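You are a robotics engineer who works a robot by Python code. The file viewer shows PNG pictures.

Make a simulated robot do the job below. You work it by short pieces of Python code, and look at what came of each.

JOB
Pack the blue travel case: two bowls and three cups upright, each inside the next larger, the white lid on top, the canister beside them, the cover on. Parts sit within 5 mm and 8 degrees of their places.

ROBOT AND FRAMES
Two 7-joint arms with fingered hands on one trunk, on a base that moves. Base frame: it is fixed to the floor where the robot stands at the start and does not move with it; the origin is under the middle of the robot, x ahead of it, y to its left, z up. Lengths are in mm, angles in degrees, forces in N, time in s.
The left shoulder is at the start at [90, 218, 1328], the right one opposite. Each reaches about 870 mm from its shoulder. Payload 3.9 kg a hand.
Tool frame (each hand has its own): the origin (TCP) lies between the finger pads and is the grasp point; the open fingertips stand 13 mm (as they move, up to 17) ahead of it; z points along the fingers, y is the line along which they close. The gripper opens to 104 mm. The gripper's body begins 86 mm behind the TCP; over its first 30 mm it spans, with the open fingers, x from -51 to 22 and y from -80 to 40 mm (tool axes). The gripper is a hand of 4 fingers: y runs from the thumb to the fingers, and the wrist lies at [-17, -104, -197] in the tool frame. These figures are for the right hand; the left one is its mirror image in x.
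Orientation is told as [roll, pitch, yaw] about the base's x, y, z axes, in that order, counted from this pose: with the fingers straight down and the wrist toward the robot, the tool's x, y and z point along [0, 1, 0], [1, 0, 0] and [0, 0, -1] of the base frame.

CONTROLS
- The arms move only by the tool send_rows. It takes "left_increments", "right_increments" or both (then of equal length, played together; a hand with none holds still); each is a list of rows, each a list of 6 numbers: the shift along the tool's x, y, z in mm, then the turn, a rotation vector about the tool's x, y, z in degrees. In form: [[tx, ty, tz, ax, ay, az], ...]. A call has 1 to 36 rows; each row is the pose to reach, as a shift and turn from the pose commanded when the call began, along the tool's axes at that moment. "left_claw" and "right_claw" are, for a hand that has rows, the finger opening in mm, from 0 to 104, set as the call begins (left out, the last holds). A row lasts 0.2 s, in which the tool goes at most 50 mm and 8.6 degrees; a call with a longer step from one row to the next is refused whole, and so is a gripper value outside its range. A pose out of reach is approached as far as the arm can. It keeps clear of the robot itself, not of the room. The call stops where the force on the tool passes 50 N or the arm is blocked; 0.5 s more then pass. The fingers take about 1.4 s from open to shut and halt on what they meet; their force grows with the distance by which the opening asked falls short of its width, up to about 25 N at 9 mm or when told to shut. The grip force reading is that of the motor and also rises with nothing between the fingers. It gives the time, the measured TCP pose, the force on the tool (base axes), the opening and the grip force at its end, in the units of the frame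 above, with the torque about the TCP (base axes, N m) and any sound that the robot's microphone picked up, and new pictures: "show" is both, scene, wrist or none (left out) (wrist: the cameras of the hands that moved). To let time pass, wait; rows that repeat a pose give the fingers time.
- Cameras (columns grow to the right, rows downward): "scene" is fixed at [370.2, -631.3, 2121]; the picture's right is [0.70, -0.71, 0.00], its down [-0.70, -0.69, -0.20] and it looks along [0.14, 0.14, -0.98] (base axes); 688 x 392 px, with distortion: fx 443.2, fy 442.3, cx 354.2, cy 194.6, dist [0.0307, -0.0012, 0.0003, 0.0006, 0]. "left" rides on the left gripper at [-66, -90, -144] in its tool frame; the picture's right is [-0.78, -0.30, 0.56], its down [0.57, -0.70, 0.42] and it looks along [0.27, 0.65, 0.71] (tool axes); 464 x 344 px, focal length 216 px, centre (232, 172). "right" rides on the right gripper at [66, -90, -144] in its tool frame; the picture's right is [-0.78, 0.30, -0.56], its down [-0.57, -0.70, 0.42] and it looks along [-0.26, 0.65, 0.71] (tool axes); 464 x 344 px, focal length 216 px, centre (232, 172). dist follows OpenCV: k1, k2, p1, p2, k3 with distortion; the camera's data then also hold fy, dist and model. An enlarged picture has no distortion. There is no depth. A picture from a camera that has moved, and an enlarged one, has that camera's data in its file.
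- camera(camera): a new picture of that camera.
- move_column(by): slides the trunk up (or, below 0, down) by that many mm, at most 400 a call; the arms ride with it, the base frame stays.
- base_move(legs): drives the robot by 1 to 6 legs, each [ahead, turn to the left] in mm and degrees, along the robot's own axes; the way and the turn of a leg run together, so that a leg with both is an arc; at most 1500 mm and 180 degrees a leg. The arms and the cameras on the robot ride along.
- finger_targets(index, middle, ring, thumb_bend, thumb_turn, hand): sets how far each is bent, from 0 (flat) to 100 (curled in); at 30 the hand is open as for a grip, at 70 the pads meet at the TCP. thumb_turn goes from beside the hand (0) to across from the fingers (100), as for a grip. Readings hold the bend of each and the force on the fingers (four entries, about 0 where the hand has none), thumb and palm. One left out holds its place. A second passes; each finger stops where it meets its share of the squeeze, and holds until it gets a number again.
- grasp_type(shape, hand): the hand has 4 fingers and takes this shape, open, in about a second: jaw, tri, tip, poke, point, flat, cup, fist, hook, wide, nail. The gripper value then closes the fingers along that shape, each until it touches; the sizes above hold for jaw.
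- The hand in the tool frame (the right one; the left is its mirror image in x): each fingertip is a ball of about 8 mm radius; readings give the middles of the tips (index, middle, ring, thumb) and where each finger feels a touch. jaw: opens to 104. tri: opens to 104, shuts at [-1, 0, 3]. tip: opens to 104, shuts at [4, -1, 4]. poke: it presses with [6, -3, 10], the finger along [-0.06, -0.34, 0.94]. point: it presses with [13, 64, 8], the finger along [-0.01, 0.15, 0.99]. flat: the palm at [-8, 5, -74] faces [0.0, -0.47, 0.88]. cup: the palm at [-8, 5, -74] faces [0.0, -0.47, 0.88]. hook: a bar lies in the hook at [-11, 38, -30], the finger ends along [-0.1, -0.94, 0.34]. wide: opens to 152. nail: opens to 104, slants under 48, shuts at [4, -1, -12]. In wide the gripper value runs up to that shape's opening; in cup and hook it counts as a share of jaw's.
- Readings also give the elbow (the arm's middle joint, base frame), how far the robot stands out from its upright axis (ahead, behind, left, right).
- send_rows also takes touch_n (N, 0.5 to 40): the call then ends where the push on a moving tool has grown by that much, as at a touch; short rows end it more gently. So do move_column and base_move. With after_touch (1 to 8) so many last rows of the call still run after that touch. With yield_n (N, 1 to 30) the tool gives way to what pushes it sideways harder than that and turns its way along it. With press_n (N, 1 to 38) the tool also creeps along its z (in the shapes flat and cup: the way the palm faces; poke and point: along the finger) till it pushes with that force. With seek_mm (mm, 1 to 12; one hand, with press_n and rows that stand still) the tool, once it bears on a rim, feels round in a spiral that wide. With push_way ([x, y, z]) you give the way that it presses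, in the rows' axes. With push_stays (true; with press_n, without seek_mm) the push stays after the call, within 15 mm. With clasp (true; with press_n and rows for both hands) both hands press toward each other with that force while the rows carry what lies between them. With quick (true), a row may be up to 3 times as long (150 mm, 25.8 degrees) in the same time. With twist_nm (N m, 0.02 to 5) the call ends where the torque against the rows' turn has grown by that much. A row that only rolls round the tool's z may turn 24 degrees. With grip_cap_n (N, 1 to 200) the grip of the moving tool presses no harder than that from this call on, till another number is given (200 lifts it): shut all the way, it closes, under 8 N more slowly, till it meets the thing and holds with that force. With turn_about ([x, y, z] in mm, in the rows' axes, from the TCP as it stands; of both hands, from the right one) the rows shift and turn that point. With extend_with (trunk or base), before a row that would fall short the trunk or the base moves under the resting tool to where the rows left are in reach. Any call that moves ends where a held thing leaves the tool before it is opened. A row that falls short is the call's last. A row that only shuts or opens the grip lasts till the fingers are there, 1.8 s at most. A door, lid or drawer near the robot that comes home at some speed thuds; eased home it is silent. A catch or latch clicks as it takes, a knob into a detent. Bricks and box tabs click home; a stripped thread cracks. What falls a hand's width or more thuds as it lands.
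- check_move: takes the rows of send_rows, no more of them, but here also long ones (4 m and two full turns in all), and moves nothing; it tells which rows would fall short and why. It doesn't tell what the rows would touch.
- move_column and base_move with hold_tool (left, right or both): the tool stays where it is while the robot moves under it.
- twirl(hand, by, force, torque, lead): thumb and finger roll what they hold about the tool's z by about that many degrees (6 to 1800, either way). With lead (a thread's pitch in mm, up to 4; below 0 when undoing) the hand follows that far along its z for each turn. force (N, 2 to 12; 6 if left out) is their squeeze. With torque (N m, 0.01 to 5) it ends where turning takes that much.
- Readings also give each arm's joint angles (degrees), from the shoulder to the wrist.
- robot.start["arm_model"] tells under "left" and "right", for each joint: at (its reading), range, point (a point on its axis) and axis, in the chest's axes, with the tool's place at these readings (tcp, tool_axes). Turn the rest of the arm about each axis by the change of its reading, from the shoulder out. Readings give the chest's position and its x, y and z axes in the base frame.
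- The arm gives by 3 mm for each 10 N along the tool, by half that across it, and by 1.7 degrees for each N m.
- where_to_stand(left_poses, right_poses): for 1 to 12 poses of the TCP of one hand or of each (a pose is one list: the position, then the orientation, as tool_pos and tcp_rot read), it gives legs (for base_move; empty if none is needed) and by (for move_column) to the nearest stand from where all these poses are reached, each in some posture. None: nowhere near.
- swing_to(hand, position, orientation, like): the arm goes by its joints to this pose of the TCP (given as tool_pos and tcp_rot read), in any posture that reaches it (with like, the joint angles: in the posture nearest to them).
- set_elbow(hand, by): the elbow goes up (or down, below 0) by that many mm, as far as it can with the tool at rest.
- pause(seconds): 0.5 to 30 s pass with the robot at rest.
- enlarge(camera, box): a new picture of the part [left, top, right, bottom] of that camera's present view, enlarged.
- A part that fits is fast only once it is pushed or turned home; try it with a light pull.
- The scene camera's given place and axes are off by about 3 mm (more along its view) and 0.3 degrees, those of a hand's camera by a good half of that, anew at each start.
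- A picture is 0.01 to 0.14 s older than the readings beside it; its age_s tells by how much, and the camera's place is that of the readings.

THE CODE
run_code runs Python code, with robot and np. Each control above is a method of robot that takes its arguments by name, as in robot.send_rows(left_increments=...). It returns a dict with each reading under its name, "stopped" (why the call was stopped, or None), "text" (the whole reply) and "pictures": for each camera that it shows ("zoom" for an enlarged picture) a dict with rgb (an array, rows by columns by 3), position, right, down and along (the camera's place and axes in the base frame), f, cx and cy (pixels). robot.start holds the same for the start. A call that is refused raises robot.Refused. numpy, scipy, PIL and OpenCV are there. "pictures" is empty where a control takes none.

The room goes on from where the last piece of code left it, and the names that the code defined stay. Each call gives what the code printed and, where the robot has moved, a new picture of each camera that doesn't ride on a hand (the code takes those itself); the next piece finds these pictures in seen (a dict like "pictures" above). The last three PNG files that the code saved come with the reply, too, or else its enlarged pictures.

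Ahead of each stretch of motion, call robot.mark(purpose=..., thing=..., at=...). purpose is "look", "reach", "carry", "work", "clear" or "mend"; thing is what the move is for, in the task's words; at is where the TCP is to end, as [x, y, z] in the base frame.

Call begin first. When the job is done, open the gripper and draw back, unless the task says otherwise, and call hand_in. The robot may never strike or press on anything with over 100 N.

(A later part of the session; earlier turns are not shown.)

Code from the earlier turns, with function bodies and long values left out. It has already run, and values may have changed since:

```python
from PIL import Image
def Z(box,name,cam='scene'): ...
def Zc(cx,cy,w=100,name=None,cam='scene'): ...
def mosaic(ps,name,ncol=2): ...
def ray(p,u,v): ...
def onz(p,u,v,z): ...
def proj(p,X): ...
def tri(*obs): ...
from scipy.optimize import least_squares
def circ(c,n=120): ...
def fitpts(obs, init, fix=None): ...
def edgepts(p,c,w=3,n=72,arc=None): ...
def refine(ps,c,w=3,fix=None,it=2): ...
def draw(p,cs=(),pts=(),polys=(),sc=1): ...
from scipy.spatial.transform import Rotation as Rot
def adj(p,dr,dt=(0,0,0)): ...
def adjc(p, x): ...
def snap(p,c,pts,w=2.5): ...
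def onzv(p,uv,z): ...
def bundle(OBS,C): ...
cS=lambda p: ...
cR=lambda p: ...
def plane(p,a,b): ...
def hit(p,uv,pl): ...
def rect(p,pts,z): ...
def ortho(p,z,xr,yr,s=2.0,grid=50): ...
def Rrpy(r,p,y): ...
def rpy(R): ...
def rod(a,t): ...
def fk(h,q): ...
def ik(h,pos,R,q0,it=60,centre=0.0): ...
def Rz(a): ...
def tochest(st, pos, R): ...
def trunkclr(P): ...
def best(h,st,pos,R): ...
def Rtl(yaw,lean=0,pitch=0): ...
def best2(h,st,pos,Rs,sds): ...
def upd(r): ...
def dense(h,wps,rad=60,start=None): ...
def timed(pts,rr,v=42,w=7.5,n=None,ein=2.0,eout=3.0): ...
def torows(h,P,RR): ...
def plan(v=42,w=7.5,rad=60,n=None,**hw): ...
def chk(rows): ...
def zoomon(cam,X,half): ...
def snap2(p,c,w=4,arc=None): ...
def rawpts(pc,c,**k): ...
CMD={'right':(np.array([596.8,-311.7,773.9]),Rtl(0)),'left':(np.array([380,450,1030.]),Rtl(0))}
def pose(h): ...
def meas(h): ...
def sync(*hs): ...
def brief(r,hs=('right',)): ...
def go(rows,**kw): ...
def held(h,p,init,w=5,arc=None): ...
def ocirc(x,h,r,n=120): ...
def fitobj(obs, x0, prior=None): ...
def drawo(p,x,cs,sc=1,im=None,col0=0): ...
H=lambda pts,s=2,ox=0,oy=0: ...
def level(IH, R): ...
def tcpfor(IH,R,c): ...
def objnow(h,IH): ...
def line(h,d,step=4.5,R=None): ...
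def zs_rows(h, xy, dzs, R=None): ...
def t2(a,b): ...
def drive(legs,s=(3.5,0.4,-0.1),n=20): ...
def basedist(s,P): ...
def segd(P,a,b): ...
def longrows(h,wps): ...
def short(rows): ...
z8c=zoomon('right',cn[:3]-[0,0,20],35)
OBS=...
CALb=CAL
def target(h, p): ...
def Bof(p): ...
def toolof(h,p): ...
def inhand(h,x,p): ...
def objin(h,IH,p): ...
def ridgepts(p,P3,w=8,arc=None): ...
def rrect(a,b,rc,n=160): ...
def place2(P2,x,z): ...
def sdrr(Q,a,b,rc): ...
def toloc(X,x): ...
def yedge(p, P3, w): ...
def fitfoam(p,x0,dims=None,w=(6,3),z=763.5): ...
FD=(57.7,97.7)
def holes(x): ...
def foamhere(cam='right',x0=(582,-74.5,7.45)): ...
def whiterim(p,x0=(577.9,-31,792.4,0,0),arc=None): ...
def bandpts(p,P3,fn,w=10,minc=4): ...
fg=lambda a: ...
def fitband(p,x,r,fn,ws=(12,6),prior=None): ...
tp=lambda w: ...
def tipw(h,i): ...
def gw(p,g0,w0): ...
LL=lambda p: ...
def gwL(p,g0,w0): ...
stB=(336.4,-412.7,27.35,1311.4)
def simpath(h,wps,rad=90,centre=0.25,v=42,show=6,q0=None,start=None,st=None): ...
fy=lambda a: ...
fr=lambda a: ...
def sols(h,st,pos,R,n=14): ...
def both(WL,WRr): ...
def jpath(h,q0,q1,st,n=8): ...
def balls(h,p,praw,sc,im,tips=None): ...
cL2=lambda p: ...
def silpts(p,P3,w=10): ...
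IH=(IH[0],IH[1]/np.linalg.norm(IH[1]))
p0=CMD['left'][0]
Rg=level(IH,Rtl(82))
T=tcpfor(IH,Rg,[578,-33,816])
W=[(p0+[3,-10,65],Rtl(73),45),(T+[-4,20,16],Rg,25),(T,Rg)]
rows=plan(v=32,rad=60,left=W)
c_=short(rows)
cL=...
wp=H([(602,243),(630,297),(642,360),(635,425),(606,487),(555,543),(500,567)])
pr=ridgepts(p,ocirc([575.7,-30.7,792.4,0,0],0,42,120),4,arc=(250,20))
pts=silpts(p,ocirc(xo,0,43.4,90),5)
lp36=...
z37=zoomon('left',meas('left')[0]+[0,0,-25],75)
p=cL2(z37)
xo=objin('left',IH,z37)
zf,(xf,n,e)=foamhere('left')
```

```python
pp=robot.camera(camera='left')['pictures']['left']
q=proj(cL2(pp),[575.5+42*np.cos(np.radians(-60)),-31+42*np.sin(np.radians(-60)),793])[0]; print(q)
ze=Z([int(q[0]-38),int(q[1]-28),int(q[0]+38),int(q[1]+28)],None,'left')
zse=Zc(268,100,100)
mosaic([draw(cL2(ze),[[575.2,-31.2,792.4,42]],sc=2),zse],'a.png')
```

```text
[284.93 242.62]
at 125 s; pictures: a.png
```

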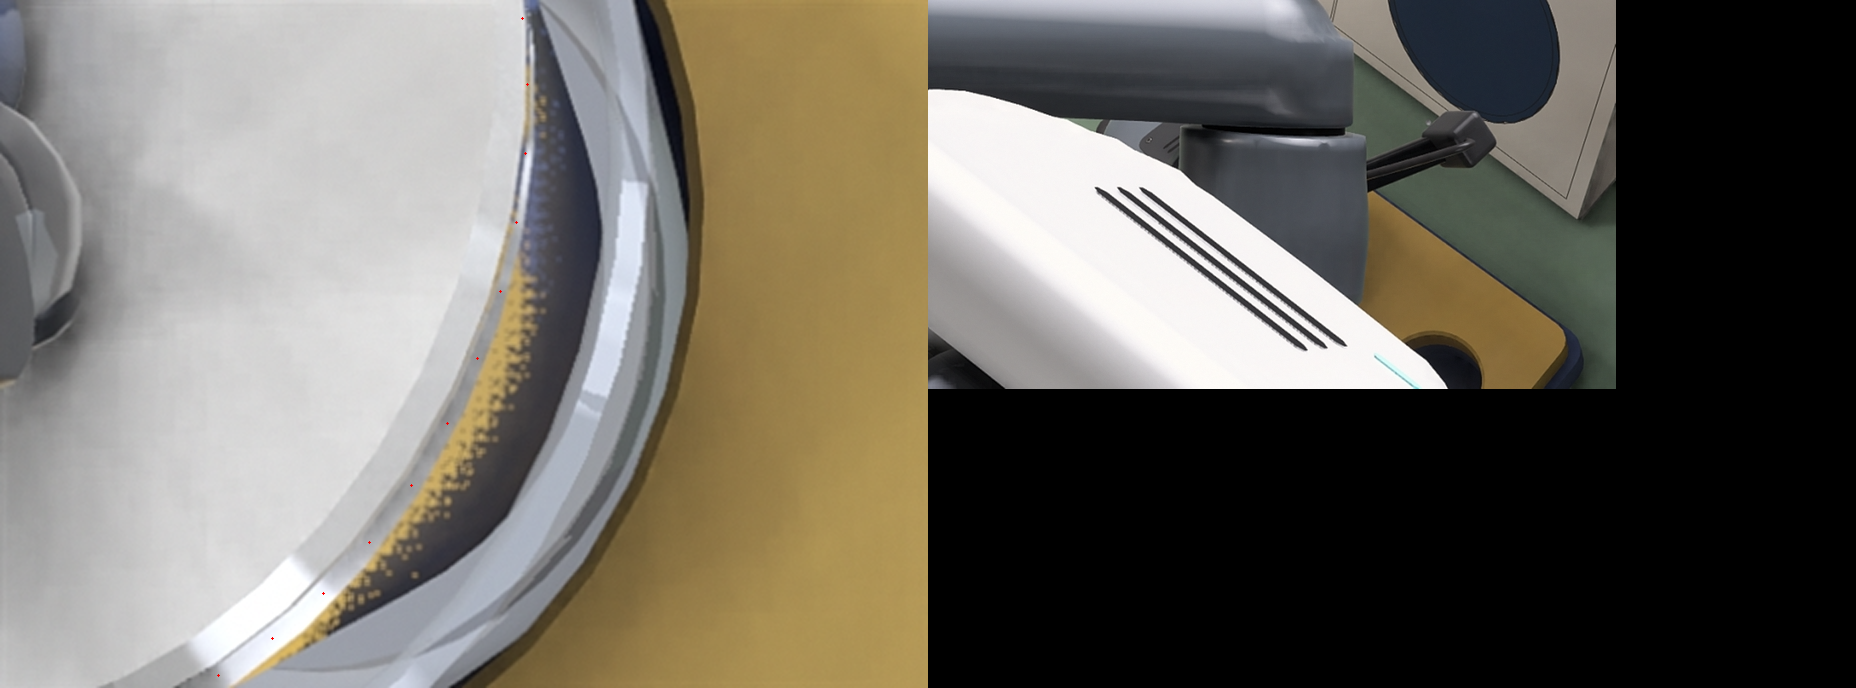

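```python
robot.mark(purpose='clear',thing='white lid',at=[480,190,960])
p0=CMD['left'][0]
rows=plan(v=40,rad=50,left=[(p0+[0,0,45],None,25),([540,70,910],Rtl(76)),([480,190,960],Rtl(68))])
rows['left_increments']=[[0,0,0,0,0,0],[0,0,-0.5,0,0,0]]+rows['left_increments']
c_=short(rows)
if c_['text'].startswith('every'):
    r=go(rows,left_claw=36,show='wrist')
    zs40=Zc(272,108,100)
    mosaic([zs40,draw(r['pictures']['left'],sc=1.2)],'a.png')
```

```text
every row is in reach
t 129.3 stopped: None
left pos [478.1, 189.3, 963.3] cmd [480. 190. 960.] rot [-0.2, -0.3, 67.9] F [0.0, 0.4, -0.6] T [0.02, 0.0, 0.0] w 36.4 grip 0.1
   q [33.7, 112.5, -68.3, 120.0, -136.3, 42.1, -84.4] elbow [185.1, 70.2, 1409.1] ff [0.0, 0.1, 0.0, 0.1, 0.1, 0.1] tips [[-9.2, 24.4, 3.6], [10.7, 25.3, 3.4], [30.2, -7.2, -54.1], [-0.2, -26.4, 2.9]]
   left joints allow a turn about the tool's z of [30.0, -290.0]
at 129 s; pictures: scene, a.png
```

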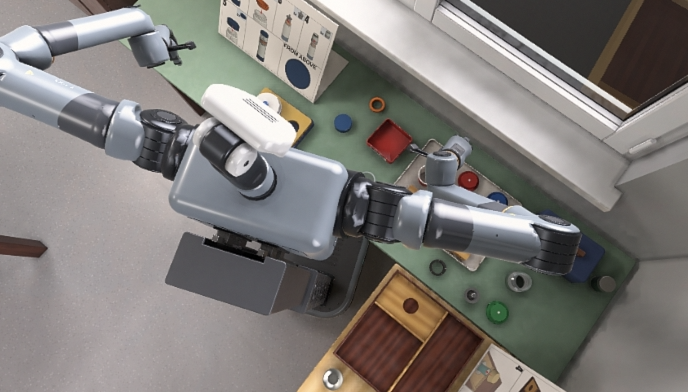

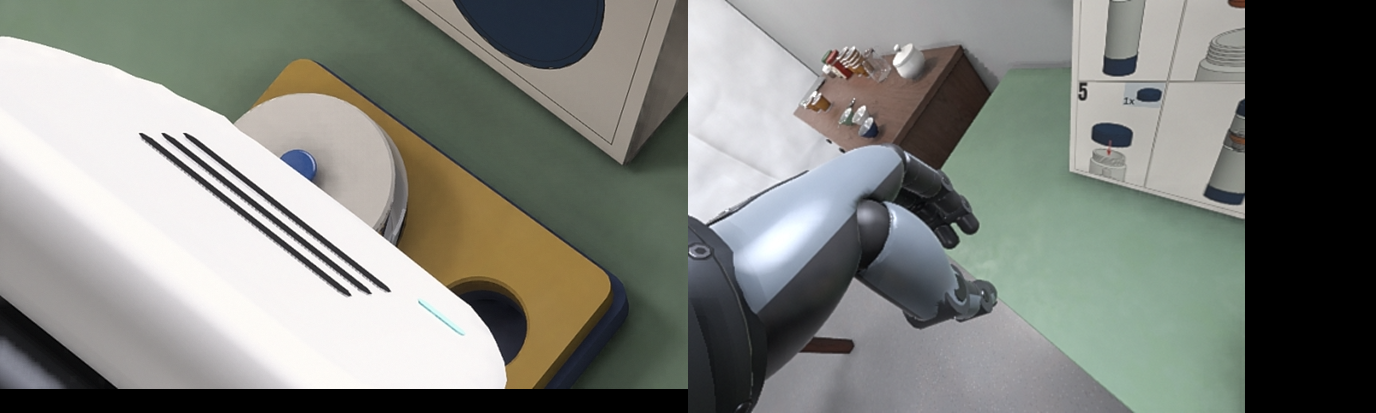

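```python
robot.mark(purpose='reach',thing='canister',at=[894,-1148,779])
r=upd(robot.set_elbow(hand='right',by=-200)); brief(r)
Rc_=Rtl(-25,-20)
cen=np.array([-0.5,-1,3.5]); Tg=np.array([894.1,-1147.9,775.5])-Rc_@cen; print(Tg)
W=[([830,-850,915],Rtl(-15,-10)),([865,-1070,970],Rtl(-23,-18)),(Tg+[0,0,200],Rc_)]
simpath('right',W,rad=120,show=4,centre=0.03); short(plan(v=46,w=8,rad=120,right=W))
stL=(stB[0],stB[1],stB[2],stB[3]-150)
for o in sols('right',stL,Tg,Rc_,10)[:3]: print('mg',round(o[0]),o[1].round(),o[2].round())
```

```text
t 131.8 stopped: None
right pos [821.0, -561.4, 887.4] cmd [ 820. -560.  888.] rot [-0.1, -0.1, 2.2] F [0.0, -0.5, -0.4] T [-0.01, -0.01, -0.04] w 66.2 grip 0.0
   q [-35.8, 41.7, -13.0, 129.7, -5.0, -59.4, 60.0] elbow [453.3, -803.1, 1129.1] ff [0.0, 0.1, 0.1, 0.0, 0.0, 0.0] tips [[11.3, 40.4, 4.1], [-11.2, 40.8, 4.5], [-29.8, -6.2, -54.7], [-0.1, -42.2, 3.5]]
[  895.71 -1146.81   778.62]
    [ 820. -570.  889.] [-37.  42. -12. 130.  -4. -59.  60.] 0.0 [ 449. -805. 1134.]
    [ 826. -725.  903.] [-52.  45.   8. 127.   7. -52.  57.] 0.0 [ 411. -833. 1191.]
    [ 838. -889.  927.] [-57.  48.  24. 115.  21. -47.  47.] 0.0 [ 409. -845. 1220.]
    [  865. -1049.   963.] [-51.  57.  32.  91.  37. -45.  32.] 0.0 [ 462. -860. 1234.]
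    [  896. -1147.   979.] [-36.  68.  26.  62.  52. -40.  14.] 0.0 [ 540. -858. 1237.]
rows 17 min margin 9 max step 10 max err 0.0
every row is in reach
mg 47 [  1.  46.  63.  49.  13. -51. -22.] [ 620. -773.  981.]
mg 27 [  35.   96. -120.   57.  120.    1.   22.] [ 674. -812. 1176.]
at 132 s; pictures: scene
```

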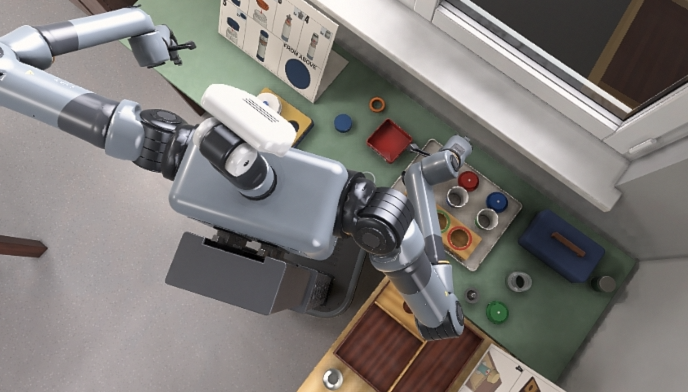

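```python
stL=(stB[0],stB[1],stB[2],stB[3]-110)
for o in sols('right',stL,Tg,Rc_,8)[:1]: print('mg',round(o[0]),o[1].round(),o[2].round())
W=[([830,-850,905],Rtl(-15,-10)),([865,-1070,935],Rtl(-23,-18)),(Tg+[0,0,160],Rc_)]
rows=plan(v=46,w=8,rad=120,right=W); c_=short(rows)
if c_['text'].startswith('every'):
    r=go(rows,show='wrist'); R7=r['pictures']['right']
    cn=np.array([894.1,-1147.9,787.4,23.1])
    z41=zoomon('right',[894,-1148,765],40)
    zs41=Z([540,210,688,330],None)
    mosaic([draw(cR(R7),[cn,np.r_[cn[:2],730,23]],sc=1.5),draw(cR(z41),[cn,np.r_[cn[:2],730,23]],sc=1.5),zs41],'a.png')
```

```text
mg 38 [  1.  48.  59.  40.  15. -43. -22.] [ 626. -774. 1026.]
every row is in reach
(synced)
t 135.5 stopped: None
right pos [899.4, -1146.0, 940.9] cmd [  899.4 -1146.    940.9] rot [-20.0, -0.3, -24.8] F [-0.1, -0.2, -0.2] T [-0.02, 0.01, 0.01] w 66.2 grip 0.0
   q [-31.5, 68.3, 16.5, 56.5, 52.5, -34.4, 15.9] elbow [554.8, -851.1, 1225.8] ff [0.0, 0.0, 0.0, 0.0, 0.0, 0.0] tips [[11.3, 40.4, 4.1], [-11.2, 40.8, 4.5], [-29.8, -6.2, -54.7], [-0.1, -42.2, 3.5]]
   right joints allow a turn about the tool's z of [80.0, -10.0]
at 135 s; pictures: scene, a.png
```

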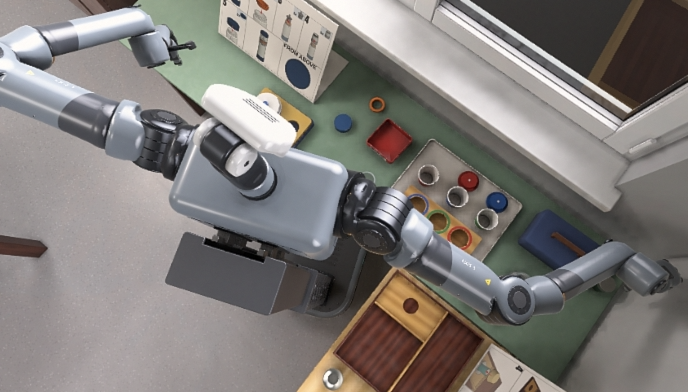

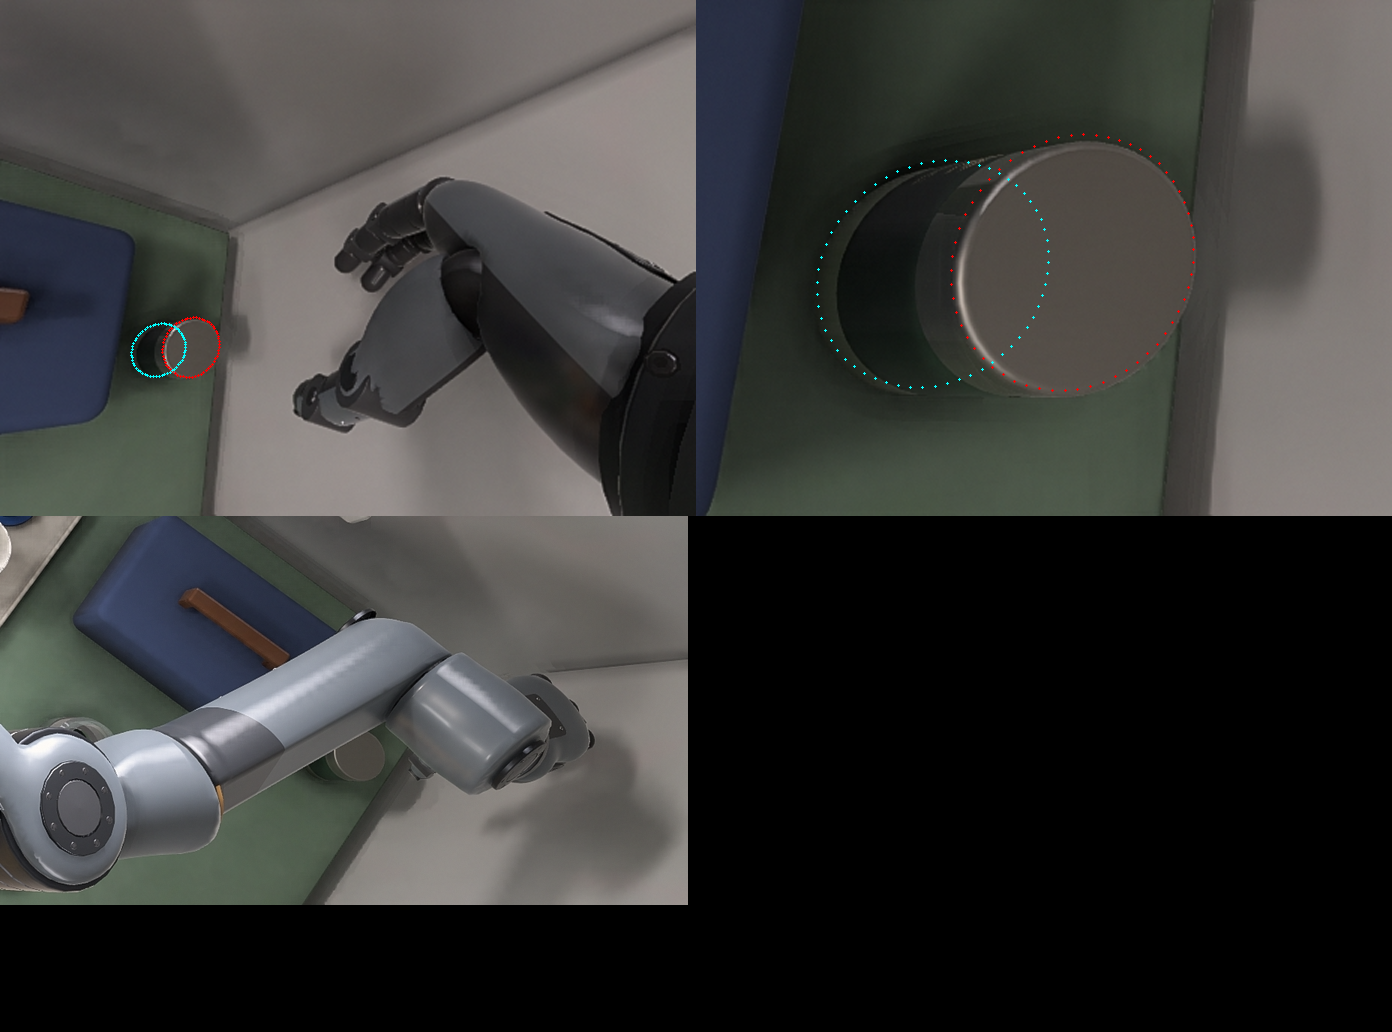

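```python
r=upd(robot.move_column(by=-110)); sync('left','right'); brief(r); print(r['chest position'],r['left_tool_pos'])
z42=zoomon('right',[894,-1148,768],48); p=cR(z42)
print(toolof('right',z42)[0])
c=cn.copy()
mosaic([balls('right',p,z42,2,draw(p,[cn,np.r_[cn[:2],730,23]],sc=2))],'a.png',1)
```

```text
t 137.4 stopped: None
right pos [898.7, -1146.9, 831.2] cmd [  898.7 -1146.9   831.2] rot [-20.0, -0.2, -24.8] F [0.2, 0.3, 1.3] T [0.01, -0.03, 0.02] w 66.2 grip 0.2
   q [-31.0, 68.2, 16.0, 56.0, 52.5, -34.1, 15.9] elbow [555.7, -852.6, 1116.1] ff [0.1, 0.0, 0.1, 0.1, 0.0, 0.0] tips [[11.3, 40.4, 4.1], [-11.2, 40.8, 4.5], [-29.8, -6.2, -54.7], [-0.1, -42.2, 3.5]]
[335.6, -412.3, 1205.4] [477.1, 187.6, 852.1]
[  898.91 -1148.06   830.42]
at 137 s; pictures: scene, a.png
```

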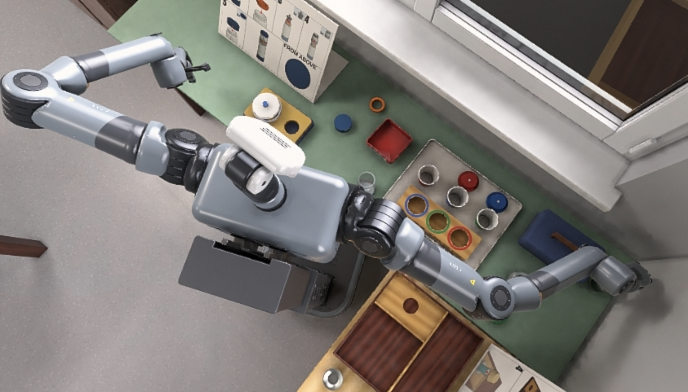

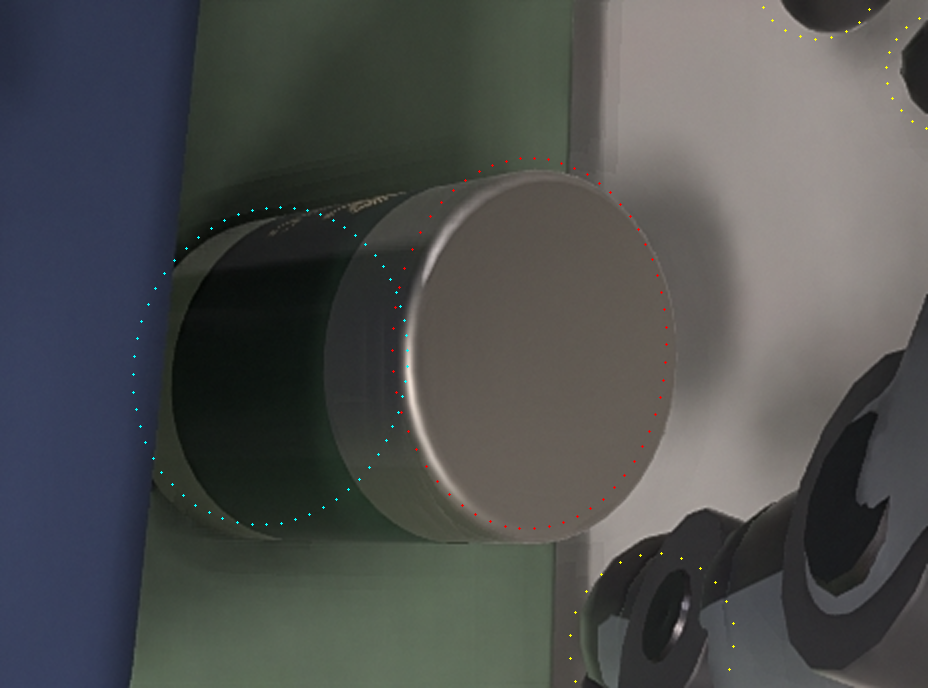

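```python
cp=H([(404,350),(418,270),(460,200),(505,176),(545,170),(600,186),(648,243),(672,320),(674,390),(650,468),(605,522),(545,543),(480,520),(425,445)])
for s in (0,0.5,1):
    q=adjc(z42,CALb['R']*s); print(s,fitpts([(q,cp)],cn,{2:787}),fitpts([(q,cp)],cn,{3:23.3}))
q=cR(z42)
print('lid lower edge',fitpts([(q,H([(324,360),(335,280),(365,228),(345,455),(390,515),(440,540)]))],[893,-1149,771,23.3],{3:23.3}))
zs43=Zc(278,118,100); ps=cS(zs43)
xf,n,e=fitfoam(ps,[581.7,-74.7,7.4],FD,w=(8,3)); print('scene foam',xf,n,e,holes(xf))
Image.fromarray(draw(ps,[np.r_[holes(xf)[0][:2],797,43.4],np.r_[holes(xf)[0][:2],809.5,9.4]],sc=2)).save('a.png')
```

```text
0 (array([  892. , -1146.5,   787. ,    23.3]), 0.34) (array([  892. , -1146.4,   787.1,    23.3]), 0.34)
0.5 (array([  892.5, -1148.4,   787. ,    23.3]), 0.34) (array([  892.4, -1148.2,   787.2,    23.3]), 0.34)
1 (array([  893. , -1150.3,   787. ,    23.3]), 0.34) (array([  892.9, -1149.9,   787.3,    23.3]), 0.34)
lid lower edge (array([  892.4, -1142.9,   781.8,    23.3]), 0.13)
scene foam [581.76 -74.5    7.37  57.7   97.7 ] 93 0.04 [[ 576.63  -34.83  763.5 ]
 [ 589.15 -131.62  763.5 ]]
at 137 s; pictures: a.png
```

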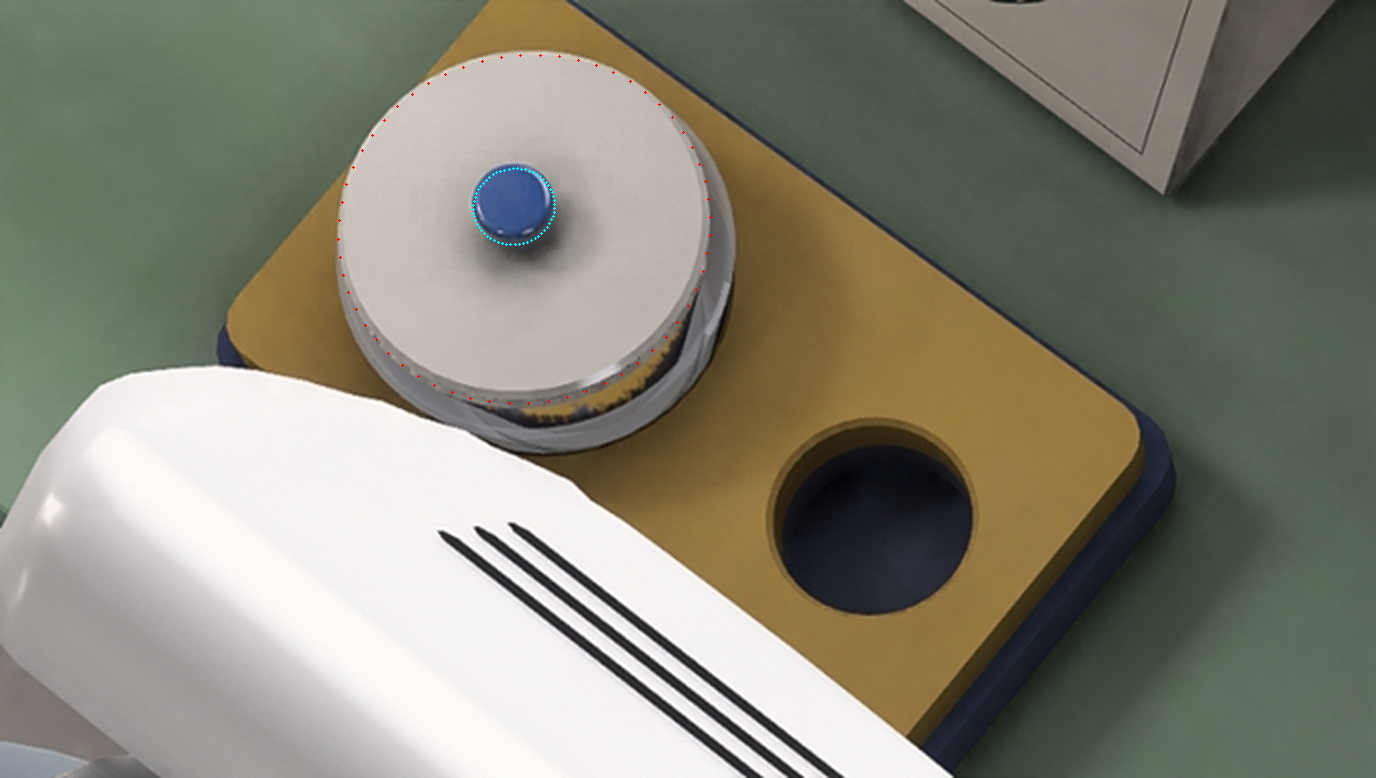

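```python
p0=CMD['right'][0]
rows=plan(v=20,rad=15,right=[(p0+[-4.6,-0.1,-20],None),(p0+[-4.6,-0.1,-51.8],None)]); c_=short(rows)
r=go(rows)
r=go({'right_increments':[[0]*6]*5},right_claw=0,grip_cap_n=10,show='wrist')
z44=zoomon('right',meas('right')[0]-[0,0,15],62); p=cR(z44); print(toolof('right',z44)[0])
cn=np.array([893,-1150.3,787.2,23.3])
mosaic([draw(p,[cn,np.r_[cn[:2],730,23]],sc=2)],'a.png',1)
```

```text
every row is in reach
t 138.9 stopped: None
right pos [894.7, -1146.7, 778.4] cmd [  894.1 -1147.    779.4] rot [-20.0, -0.3, -24.7] F [0.4, 0.2, 0.4] T [0.02, 0.04, -0.03] w 66.2 grip 0.0
   q [-21.8, 64.2, 9.5, 46.5, 51.0, -29.0, 12.5] elbow [572.4, -835.0, 1089.5] ff [0.0, 0.0, 0.0, 0.0, 0.0, 0.0] tips [[11.3, 40.4, 4.1], [-11.2, 40.8, 4.5], [-29.8, -6.2, -54.7], [-0.1, -42.2, 3.5]]
   right joints allow a turn about the tool's z of [60.0, 0.0]
t 141.3 stopped: None
right pos [894.7, -1146.8, 778.6] cmd [  894.1 -1147.    779.4] rot [-20.1, -0.3, -24.8] F [-0.4, 0.5, -0.2] T [-0.01, 0.03, -0.02] w 37.8 grip 9.6
   q [-21.8, 64.2, 9.5, 46.5, 51.0, -29.0, 12.5] elbow [572.4, -835.0, 1089.5] ff [4.1, 5.3, 0.0, 0.1, 9.0, 0.0] tips [[9.4, 28.6, 3.8], [-10.5, 25.5, 2.7], [-30.3, -6.8, -62.1], [0.2, -29.6, 3.8]]
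   right_mean force [0.2, 0.02, 0.09]
   right_touch [[8.1, 21.9, 3.8], [-8.8, 18.4, 2.7], None, [0.7, -23.5, 1.7]]
   right joints allow a turn about the tool's z of [60.0, 0.0]
[  893.75 -1147.99   778.1 ]
at 141 s; pictures: scene, a.png
```

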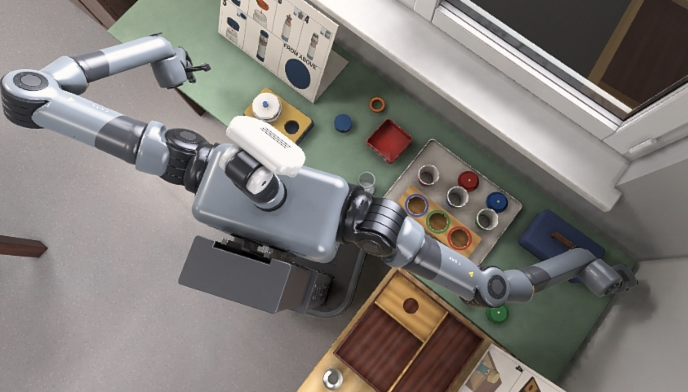

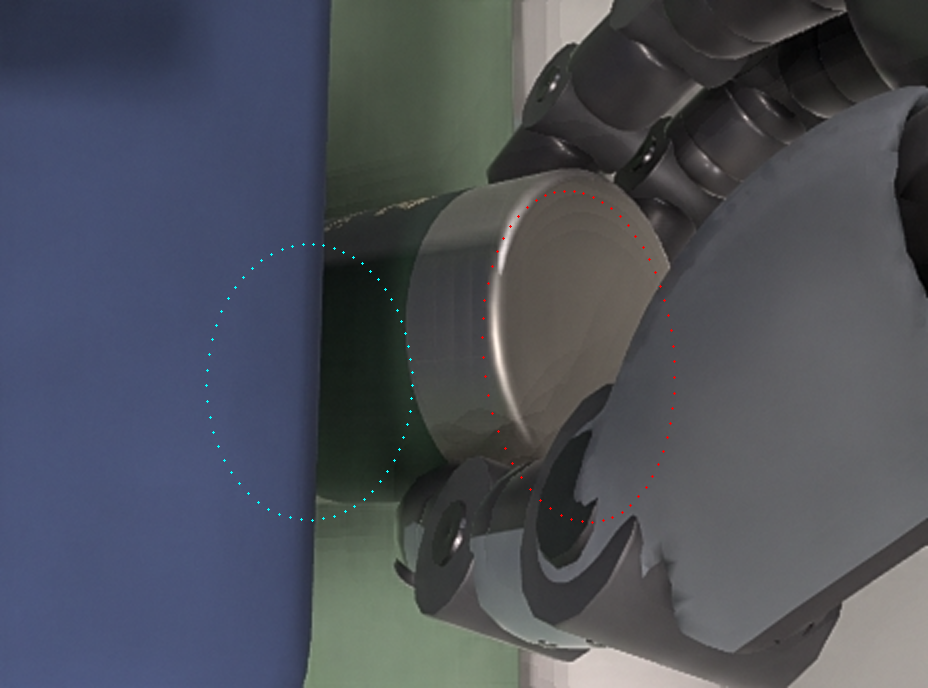

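```python
robot.mark(purpose='carry',thing='canister into its pocket beside the bowls',at=[590,-130,785])
r=upd(robot.move_column(by=110)); sync('left','right'); brief(r); print(r['chest position'],r['left_tool_pos'])
z45=zoomon('right',meas('right')[0]-[0,0,22],62); p=cR(z45); t,R=toolof('right',z45); print(t)
d=t-toolof('right',z44)[0]
mosaic([draw(p,[cn+np.r_[d,0],np.r_[cn[:2],730,23]+np.r_[d,0]],sc=2),Z([560,215,688,330],None)],'a.png')
```

```text
t 143.2 stopped: None
right pos [893.1, -1147.8, 888.4] cmd [  893.1 -1147.8   888.4] rot [-20.0, -0.2, -24.8] F [0.5, -0.2, 0.1] T [-0.01, 0.0, 0.0] w 37.7 grip 10.5
   q [-22.9, 64.6, 9.5, 47.6, 51.1, -29.1, 13.4] elbow [572.8, -839.0, 1199.0] ff [4.2, 5.2, 0.0, 0.1, 9.2, 0.0] tips [[9.4, 28.6, 3.8], [-11.2, 23.7, 3.8], [-30.1, -5.1, -63.8], [0.2, -29.6, 3.8]]
   right_touch [[7.9, 21.9, 3.6], [-8.9, 18.6, 2.6], None, [1.1, -22.3, 2.2]]
[336.1, -413.4, 1313.3] [478.9, 188.2, 961.3]
[  895.   -1148.11   886.17]
at 143 s; pictures: scene, a.png
```

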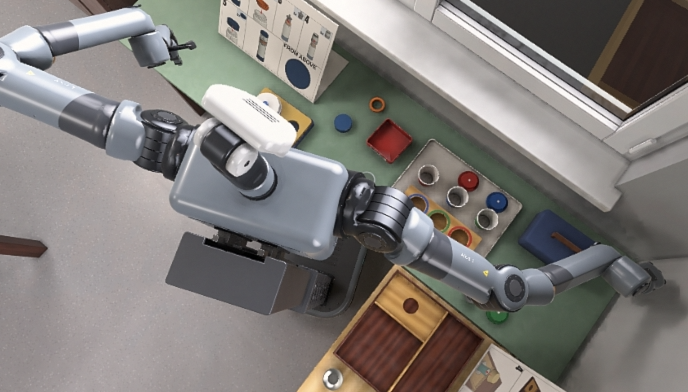

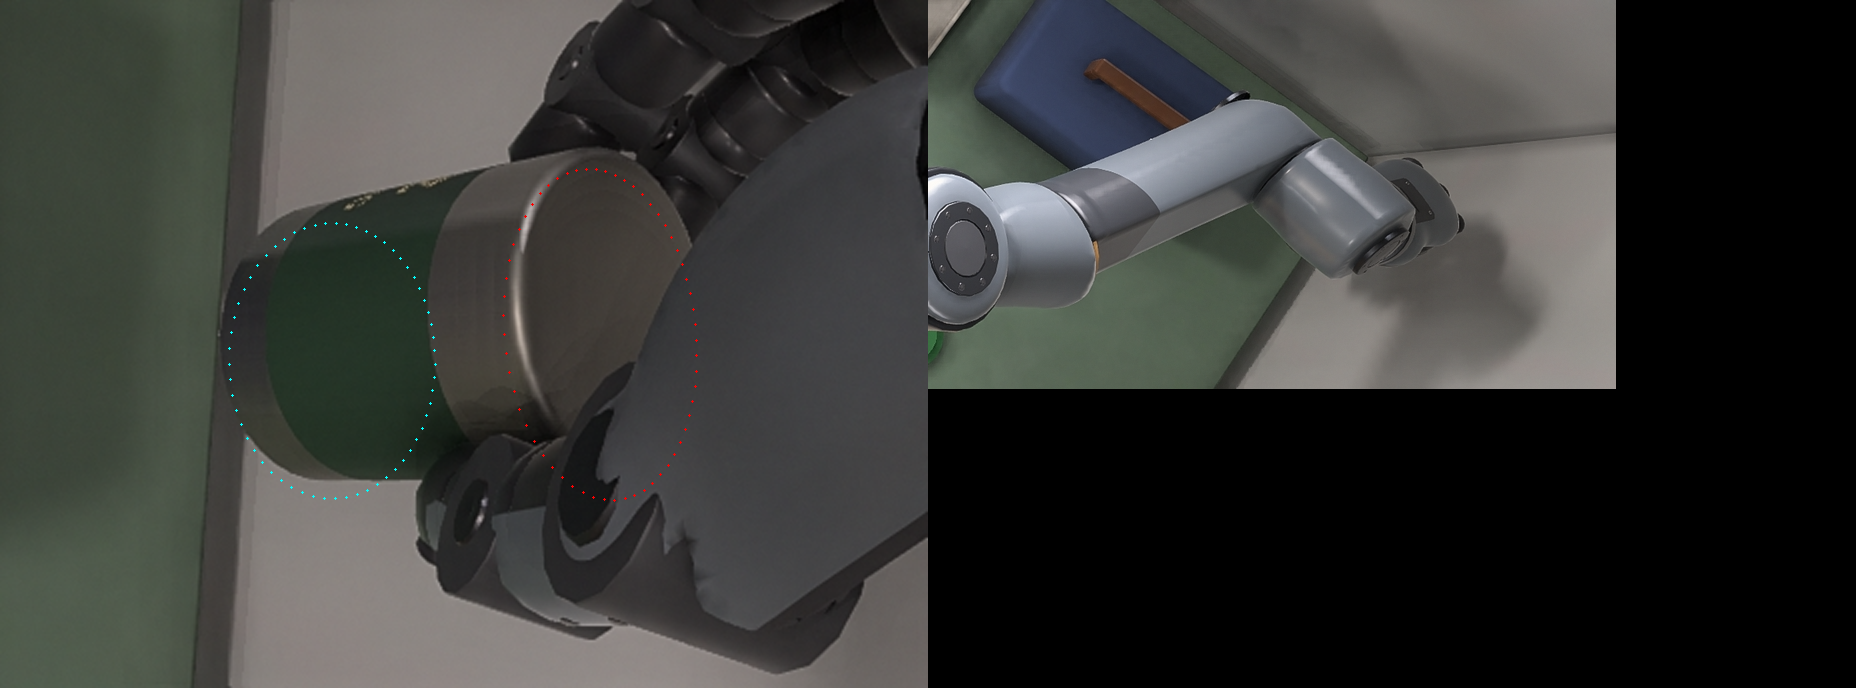

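```python
q=cR(z8c); ct,_=fitpts([(q,OBS[-1][3])],cn,{3:23.3}); print(ct)
bands={}
for nm,pts in dict(lid=[(230,700),(250,750),(300,805),(360,838),(420,845),(455,830)],band=[(190,880),(230,925),(290,958),(340,964),(385,950)],bot=[(172,920),(215,963),(270,990),(320,997),(365,985)]).items():
    c,e=fitpts([(q,H(pts,1.5,0,516))],[ct[0],ct[1],760,23],{0:ct[0],1:ct[1]}); bands[nm]=(c[2]-ct[2],c[3]); print(nm,bands[nm],e)
top=H([(600,148),(570,158),(537,195),(520,250),(516,310),(526,375),(548,425),(635,160),(668,196),(690,245)])
lidl=H([(485,170),(455,198),(435,245),(428,300),(435,360),(455,415),(470,440)])
bnd=H([(322,205),(290,238),(270,290),(267,345),(278,405),(305,452),(345,478)])
bot=H([(222,330),(228,275),(250,237),(285,213),(226,385),(245,432),(280,467)])
x0=np.r_[cn[:3]+d,0,0]
for lab,ob in (('calibrated',[(p,0,23.3,top),(p,*bands['lid'],lidl),(p,*bands['band'],bnd),(p,*bands['bot'],bot)]),):
    x,e=fitobj(ob,x0); print(lab,x,e,inhand('right',x,z45))
# free heights, equal radii
def res(v):
    xx=v[:5]; Rr=Rot.from_rotvec(np.radians([xx[3],xx[4],0])).as_matrix(); n=Rr[:,2]; out=[]
    for h,r_,pts in ((0,23.2,top),(v[5],23.3,lidl),(v[6],v[8],bnd),(v[7],v[8],bot)):
        c=xx[:3]+n*h
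        for u_,v_ in pts:
            o,dd=ray(p,u_,v_); X=o+dd*((c-o)@n)/(dd@n); out.append(np.linalg.norm(X-c)-r_)
    return np.r_[out,(v[8]-23)/.5*.4]
s=least_squares(res,np.r_[x,-15,-49,-57,23]); print(s.x,np.sqrt(np.mean(s.fun**2))); xc=s.x[:5]
CN=[(0,23.2),(s.x[5],23.3),(s.x[6],s.x[8]),(s.x[7],s.x[8])]
print(inhand('right',xc,z45))
mosaic([drawo(p,x,[(0,23.3),bands['lid'],bands['band'],bands['bot']],1.5),drawo(p,xc,CN,1.5)],'a.png')
```

```text
[  896.2 -1149.5   785.5    23.3]
lid (np.float64(-15.299999999999955), np.float64(23.1)) 0.2
band (np.float64(-49.39999999999998), np.float64(23.6)) 0.19
bot (np.float64(-59.60000000000002), np.float64(24.1)) 0.32
calibrated [  897.1 -1149.9   897.1     0.5    -0.6] 0.33 (array([ -4.47,   2.69, -10.  ]), array([-0.36, -0.  , -0.93]))
[  896.7  -1148.5    898.18     1.14    -0.47   -15.05   -48.5    -59.2
    23.33] 0.2731879964997819
(array([ -3.81,   1.75, -11.39]), array([-0.36,  0.  , -0.93]))
at 143 s; pictures: a.png
```

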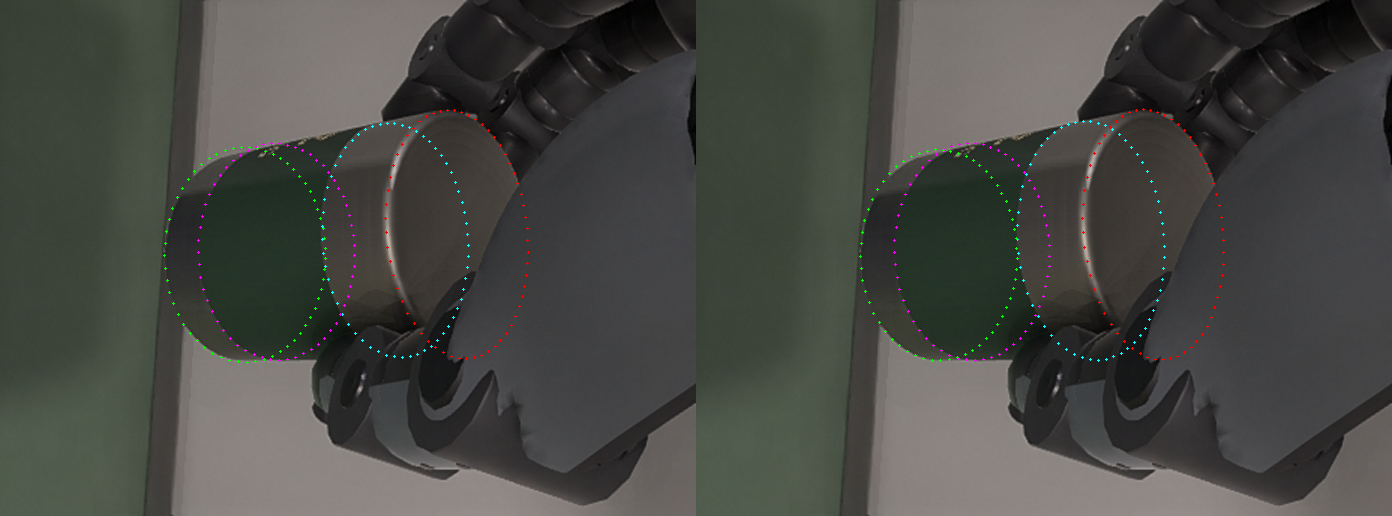

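```python
IH=inhand('right',(x+xc)/2,z45); print(IH)
Rg=level(IH,Rtl(42,-20)); T=tcpfor(IH,Rg,[590.8,-130.3,830]); print(T,rpy(Rg))
lv=lambda y: level(IH,Rtl(y,-20))
W=[([840,-950,897],lv(-18)),([835,-720,890],lv(-2)),([815,-470,888],lv(20)),([715,-250,872],lv(36)),(T+[22,-22,24],Rg,30),(T,Rg)]
simpath('right',W,rad=150,show=5,centre=0.03)
rows=plan(v=46,w=8,rad=150,right=W); c_=short(rows); c2=short(longrows('right',[(w[0],w[1]) for w in W]+[(T-[0,0,38],Rg)]))
```

```text
(array([ -4.14,   2.22, -10.69]), array([-0.36,  0.  , -0.93]))
[ 589.15 -131.78  818.53] [-21.13  -0.04  42.  ]
    [  890. -1138.   889.] [-26.  64.  11.  52.  48. -30.  18.] 0.0 [ 558. -841. 1200.]
    [ 847. -945.  895.] [-48.  47.  19. 102.  13. -48.  44.] 0.0 [ 433. -839. 1190.]
    [ 834. -737.  891.] [-44.  39.   2. 123.  -7. -61.  46.] 0.0 [ 420. -809. 1148.]
    [ 817. -529.  888.] [-26.  35. -25. 126. -22. -73.  44.] 0.0 [ 474. -763. 1088.]
    [ 752. -333.  878.] [ -8.  19. -50. 114. -34. -82.  42.] 0.0 [ 511. -658. 1034.]
    [ 629. -170.  847.] [  1.  -2. -67.  88. -41. -83.  49.] 0.0 [ 497. -540. 1025.]
    [ 589. -132.  819.] [  3.  -9. -71.  75. -42. -81.  57.] 0.0 [ 488. -504. 1033.]
rows 29 min margin 14 max step 12 max err 0.0
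every row is in reach
every row is in reach
at 143 s; pictures: scene
```

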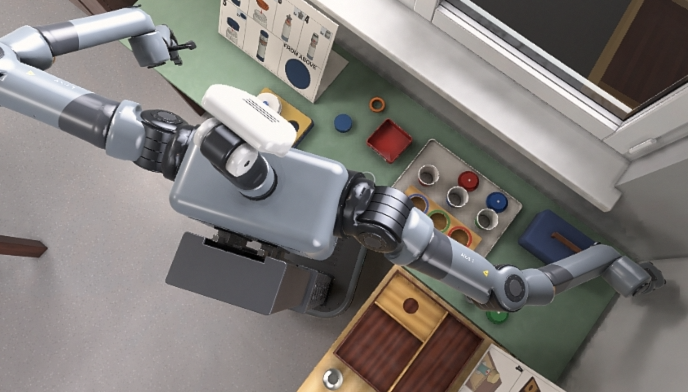

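```python
r=go(rows,show='wrist')
z46=zoomon('right',meas('right')[0]-[0,0,32],70); p=cR(z46)
xo=objin('right',IH,z46); print(xo)
zf,(xf,n,e)=foamhere(); print('foam',xf,n,e,holes(xf)); hs=holes(xf)[1]
mosaic([drawo(p,xo,CN,2,draw(p,[[0,0,0,1]]*4+[np.r_[hs,25.5],np.r_[hs[:2],762,24]],sc=2)),draw(zf,polys=[place2(rrect(*FD,9),xf,763.5)],sc=1.3)],'a.png')
```

```text
t 149.1 stopped: None
right pos [591.6, -131.2, 818.4] cmd [ 589.2 -131.8  818.5] rot [-21.3, -0.2, 41.9] F [-1.1, -0.4, -0.8] T [0.02, -0.03, 0.0] w 37.3 grip 10.0
   q [12.9, -4.7, -78.9, 76.2, -30.9, -86.3, 63.6] elbow [533.8, -498.7, 1036.8] ff [4.1, 6.2, 0.0, 0.0, 9.5, 0.1] tips [[8.7, 27.4, 3.5], [-11.1, 24.0, 3.1], [-29.9, -3.3, -65.2], [0.2, -29.6, 3.8]]
   right_touch [[7.3, 21.5, 4.1], [-9.0, 18.9, 3.5], None, [0.6, -22.6, 2.4]]
   right joints allow a turn about the tool's z of [0.0, -140.0]
[ 592.56 -129.03  827.83   -0.1    -0.31]
foam [582.7  -72.04   7.58  57.7   97.7 ] 96 0.17 [[ 577.42  -32.39  763.5 ]
 [ 590.3  -129.14  763.5 ]]
at 149 s; pictures: scene, a.png
```

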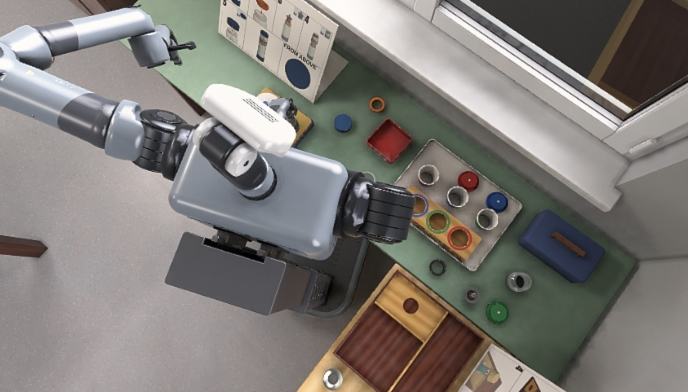

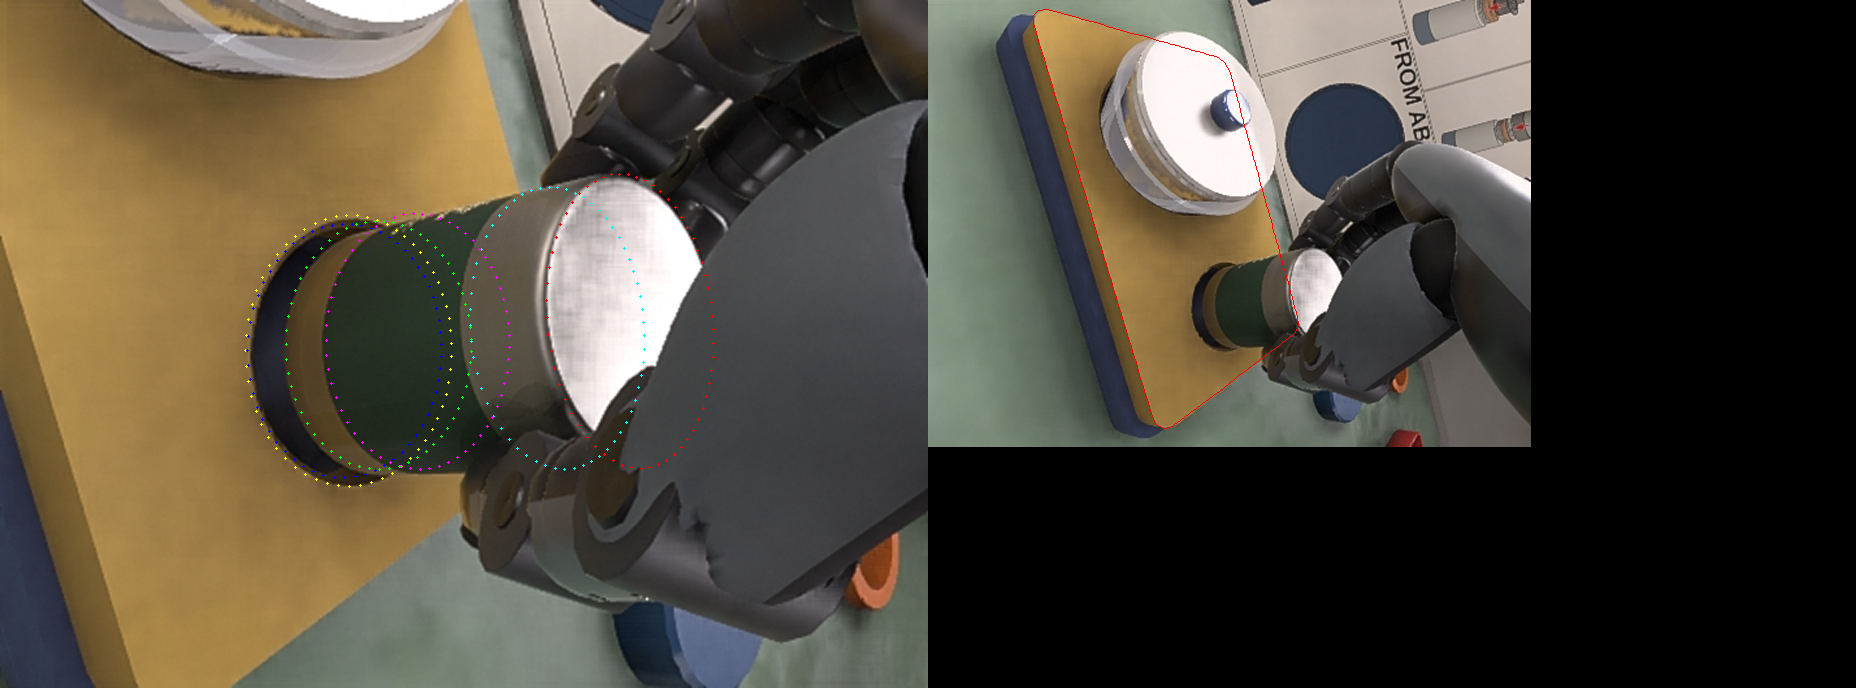

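```python
r=go(zs_rows('right',(-2.2,0.4),[1,2.5,5,8,12,16,21,25,28,30.5,32.5,34.5,36.5,38]),touch_n=3,show='wrist')
z47=zoomon('right',meas('right')[0]-[0,0,20],70); p=cR(z47)
xo=objin('right',IH,z47); print(xo)
zf,(xf,n,e)=foamhere(); print('foam',xf,n,e,holes(xf)); hs=holes(xf)[1]
mosaic([drawo(p,xo,CN[:2],2,draw(p,[[0,0,0,1]]*4+[np.r_[hs,25.5]],sc=2))],'a.png',1)
```

```text
(synced)
t 151.9 stopped: stopped in row 12 (right hand): the force on the tool changed by as much as was asked; the commanded pose now lies on the row's line, as far along as the tool got
right pos [589.2, -130.9, 788.0] cmd [ 589.2 -130.9  788. ] rot [-21.2, -0.2, 42.0] F [0.9, -0.6, 1.1] T [0.02, 0.05, 0.05] w 37.0 grip 9.6
   q [26.3, -2.2, -91.5, 73.4, -14.7, -87.4, 77.5] elbow [587.3, -479.1, 1055.8] ff [3.9, 6.3, 0.1, 0.0, 9.3, 0.0] tips [[8.6, 27.7, 4.2], [-11.1, 24.0, 3.1], [-29.9, -3.3, -65.2], [0.2, -29.6, 3.8]]
   right_touch [[8.2, 22.1, 5.0], [-8.7, 19.0, 2.3], None, [1.1, -22.3, 3.2]]
   right joints allow a turn about the tool's z of [0.0, -140.0]
   stopped in row 12 (right hand) the force on the tool changed by as much as was asked; the commanded pose now lies on the row's line, as far along as the tool got
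[ 591.93 -129.38  797.79   -0.02   -0.23]
foam [583.29 -74.23   7.55  57.7   97.7 ] 82 0.14 [[ 578.03  -34.58  763.5 ]
 [ 590.86 -131.33  763.5 ]]
at 152 s; pictures: scene, a.png
```

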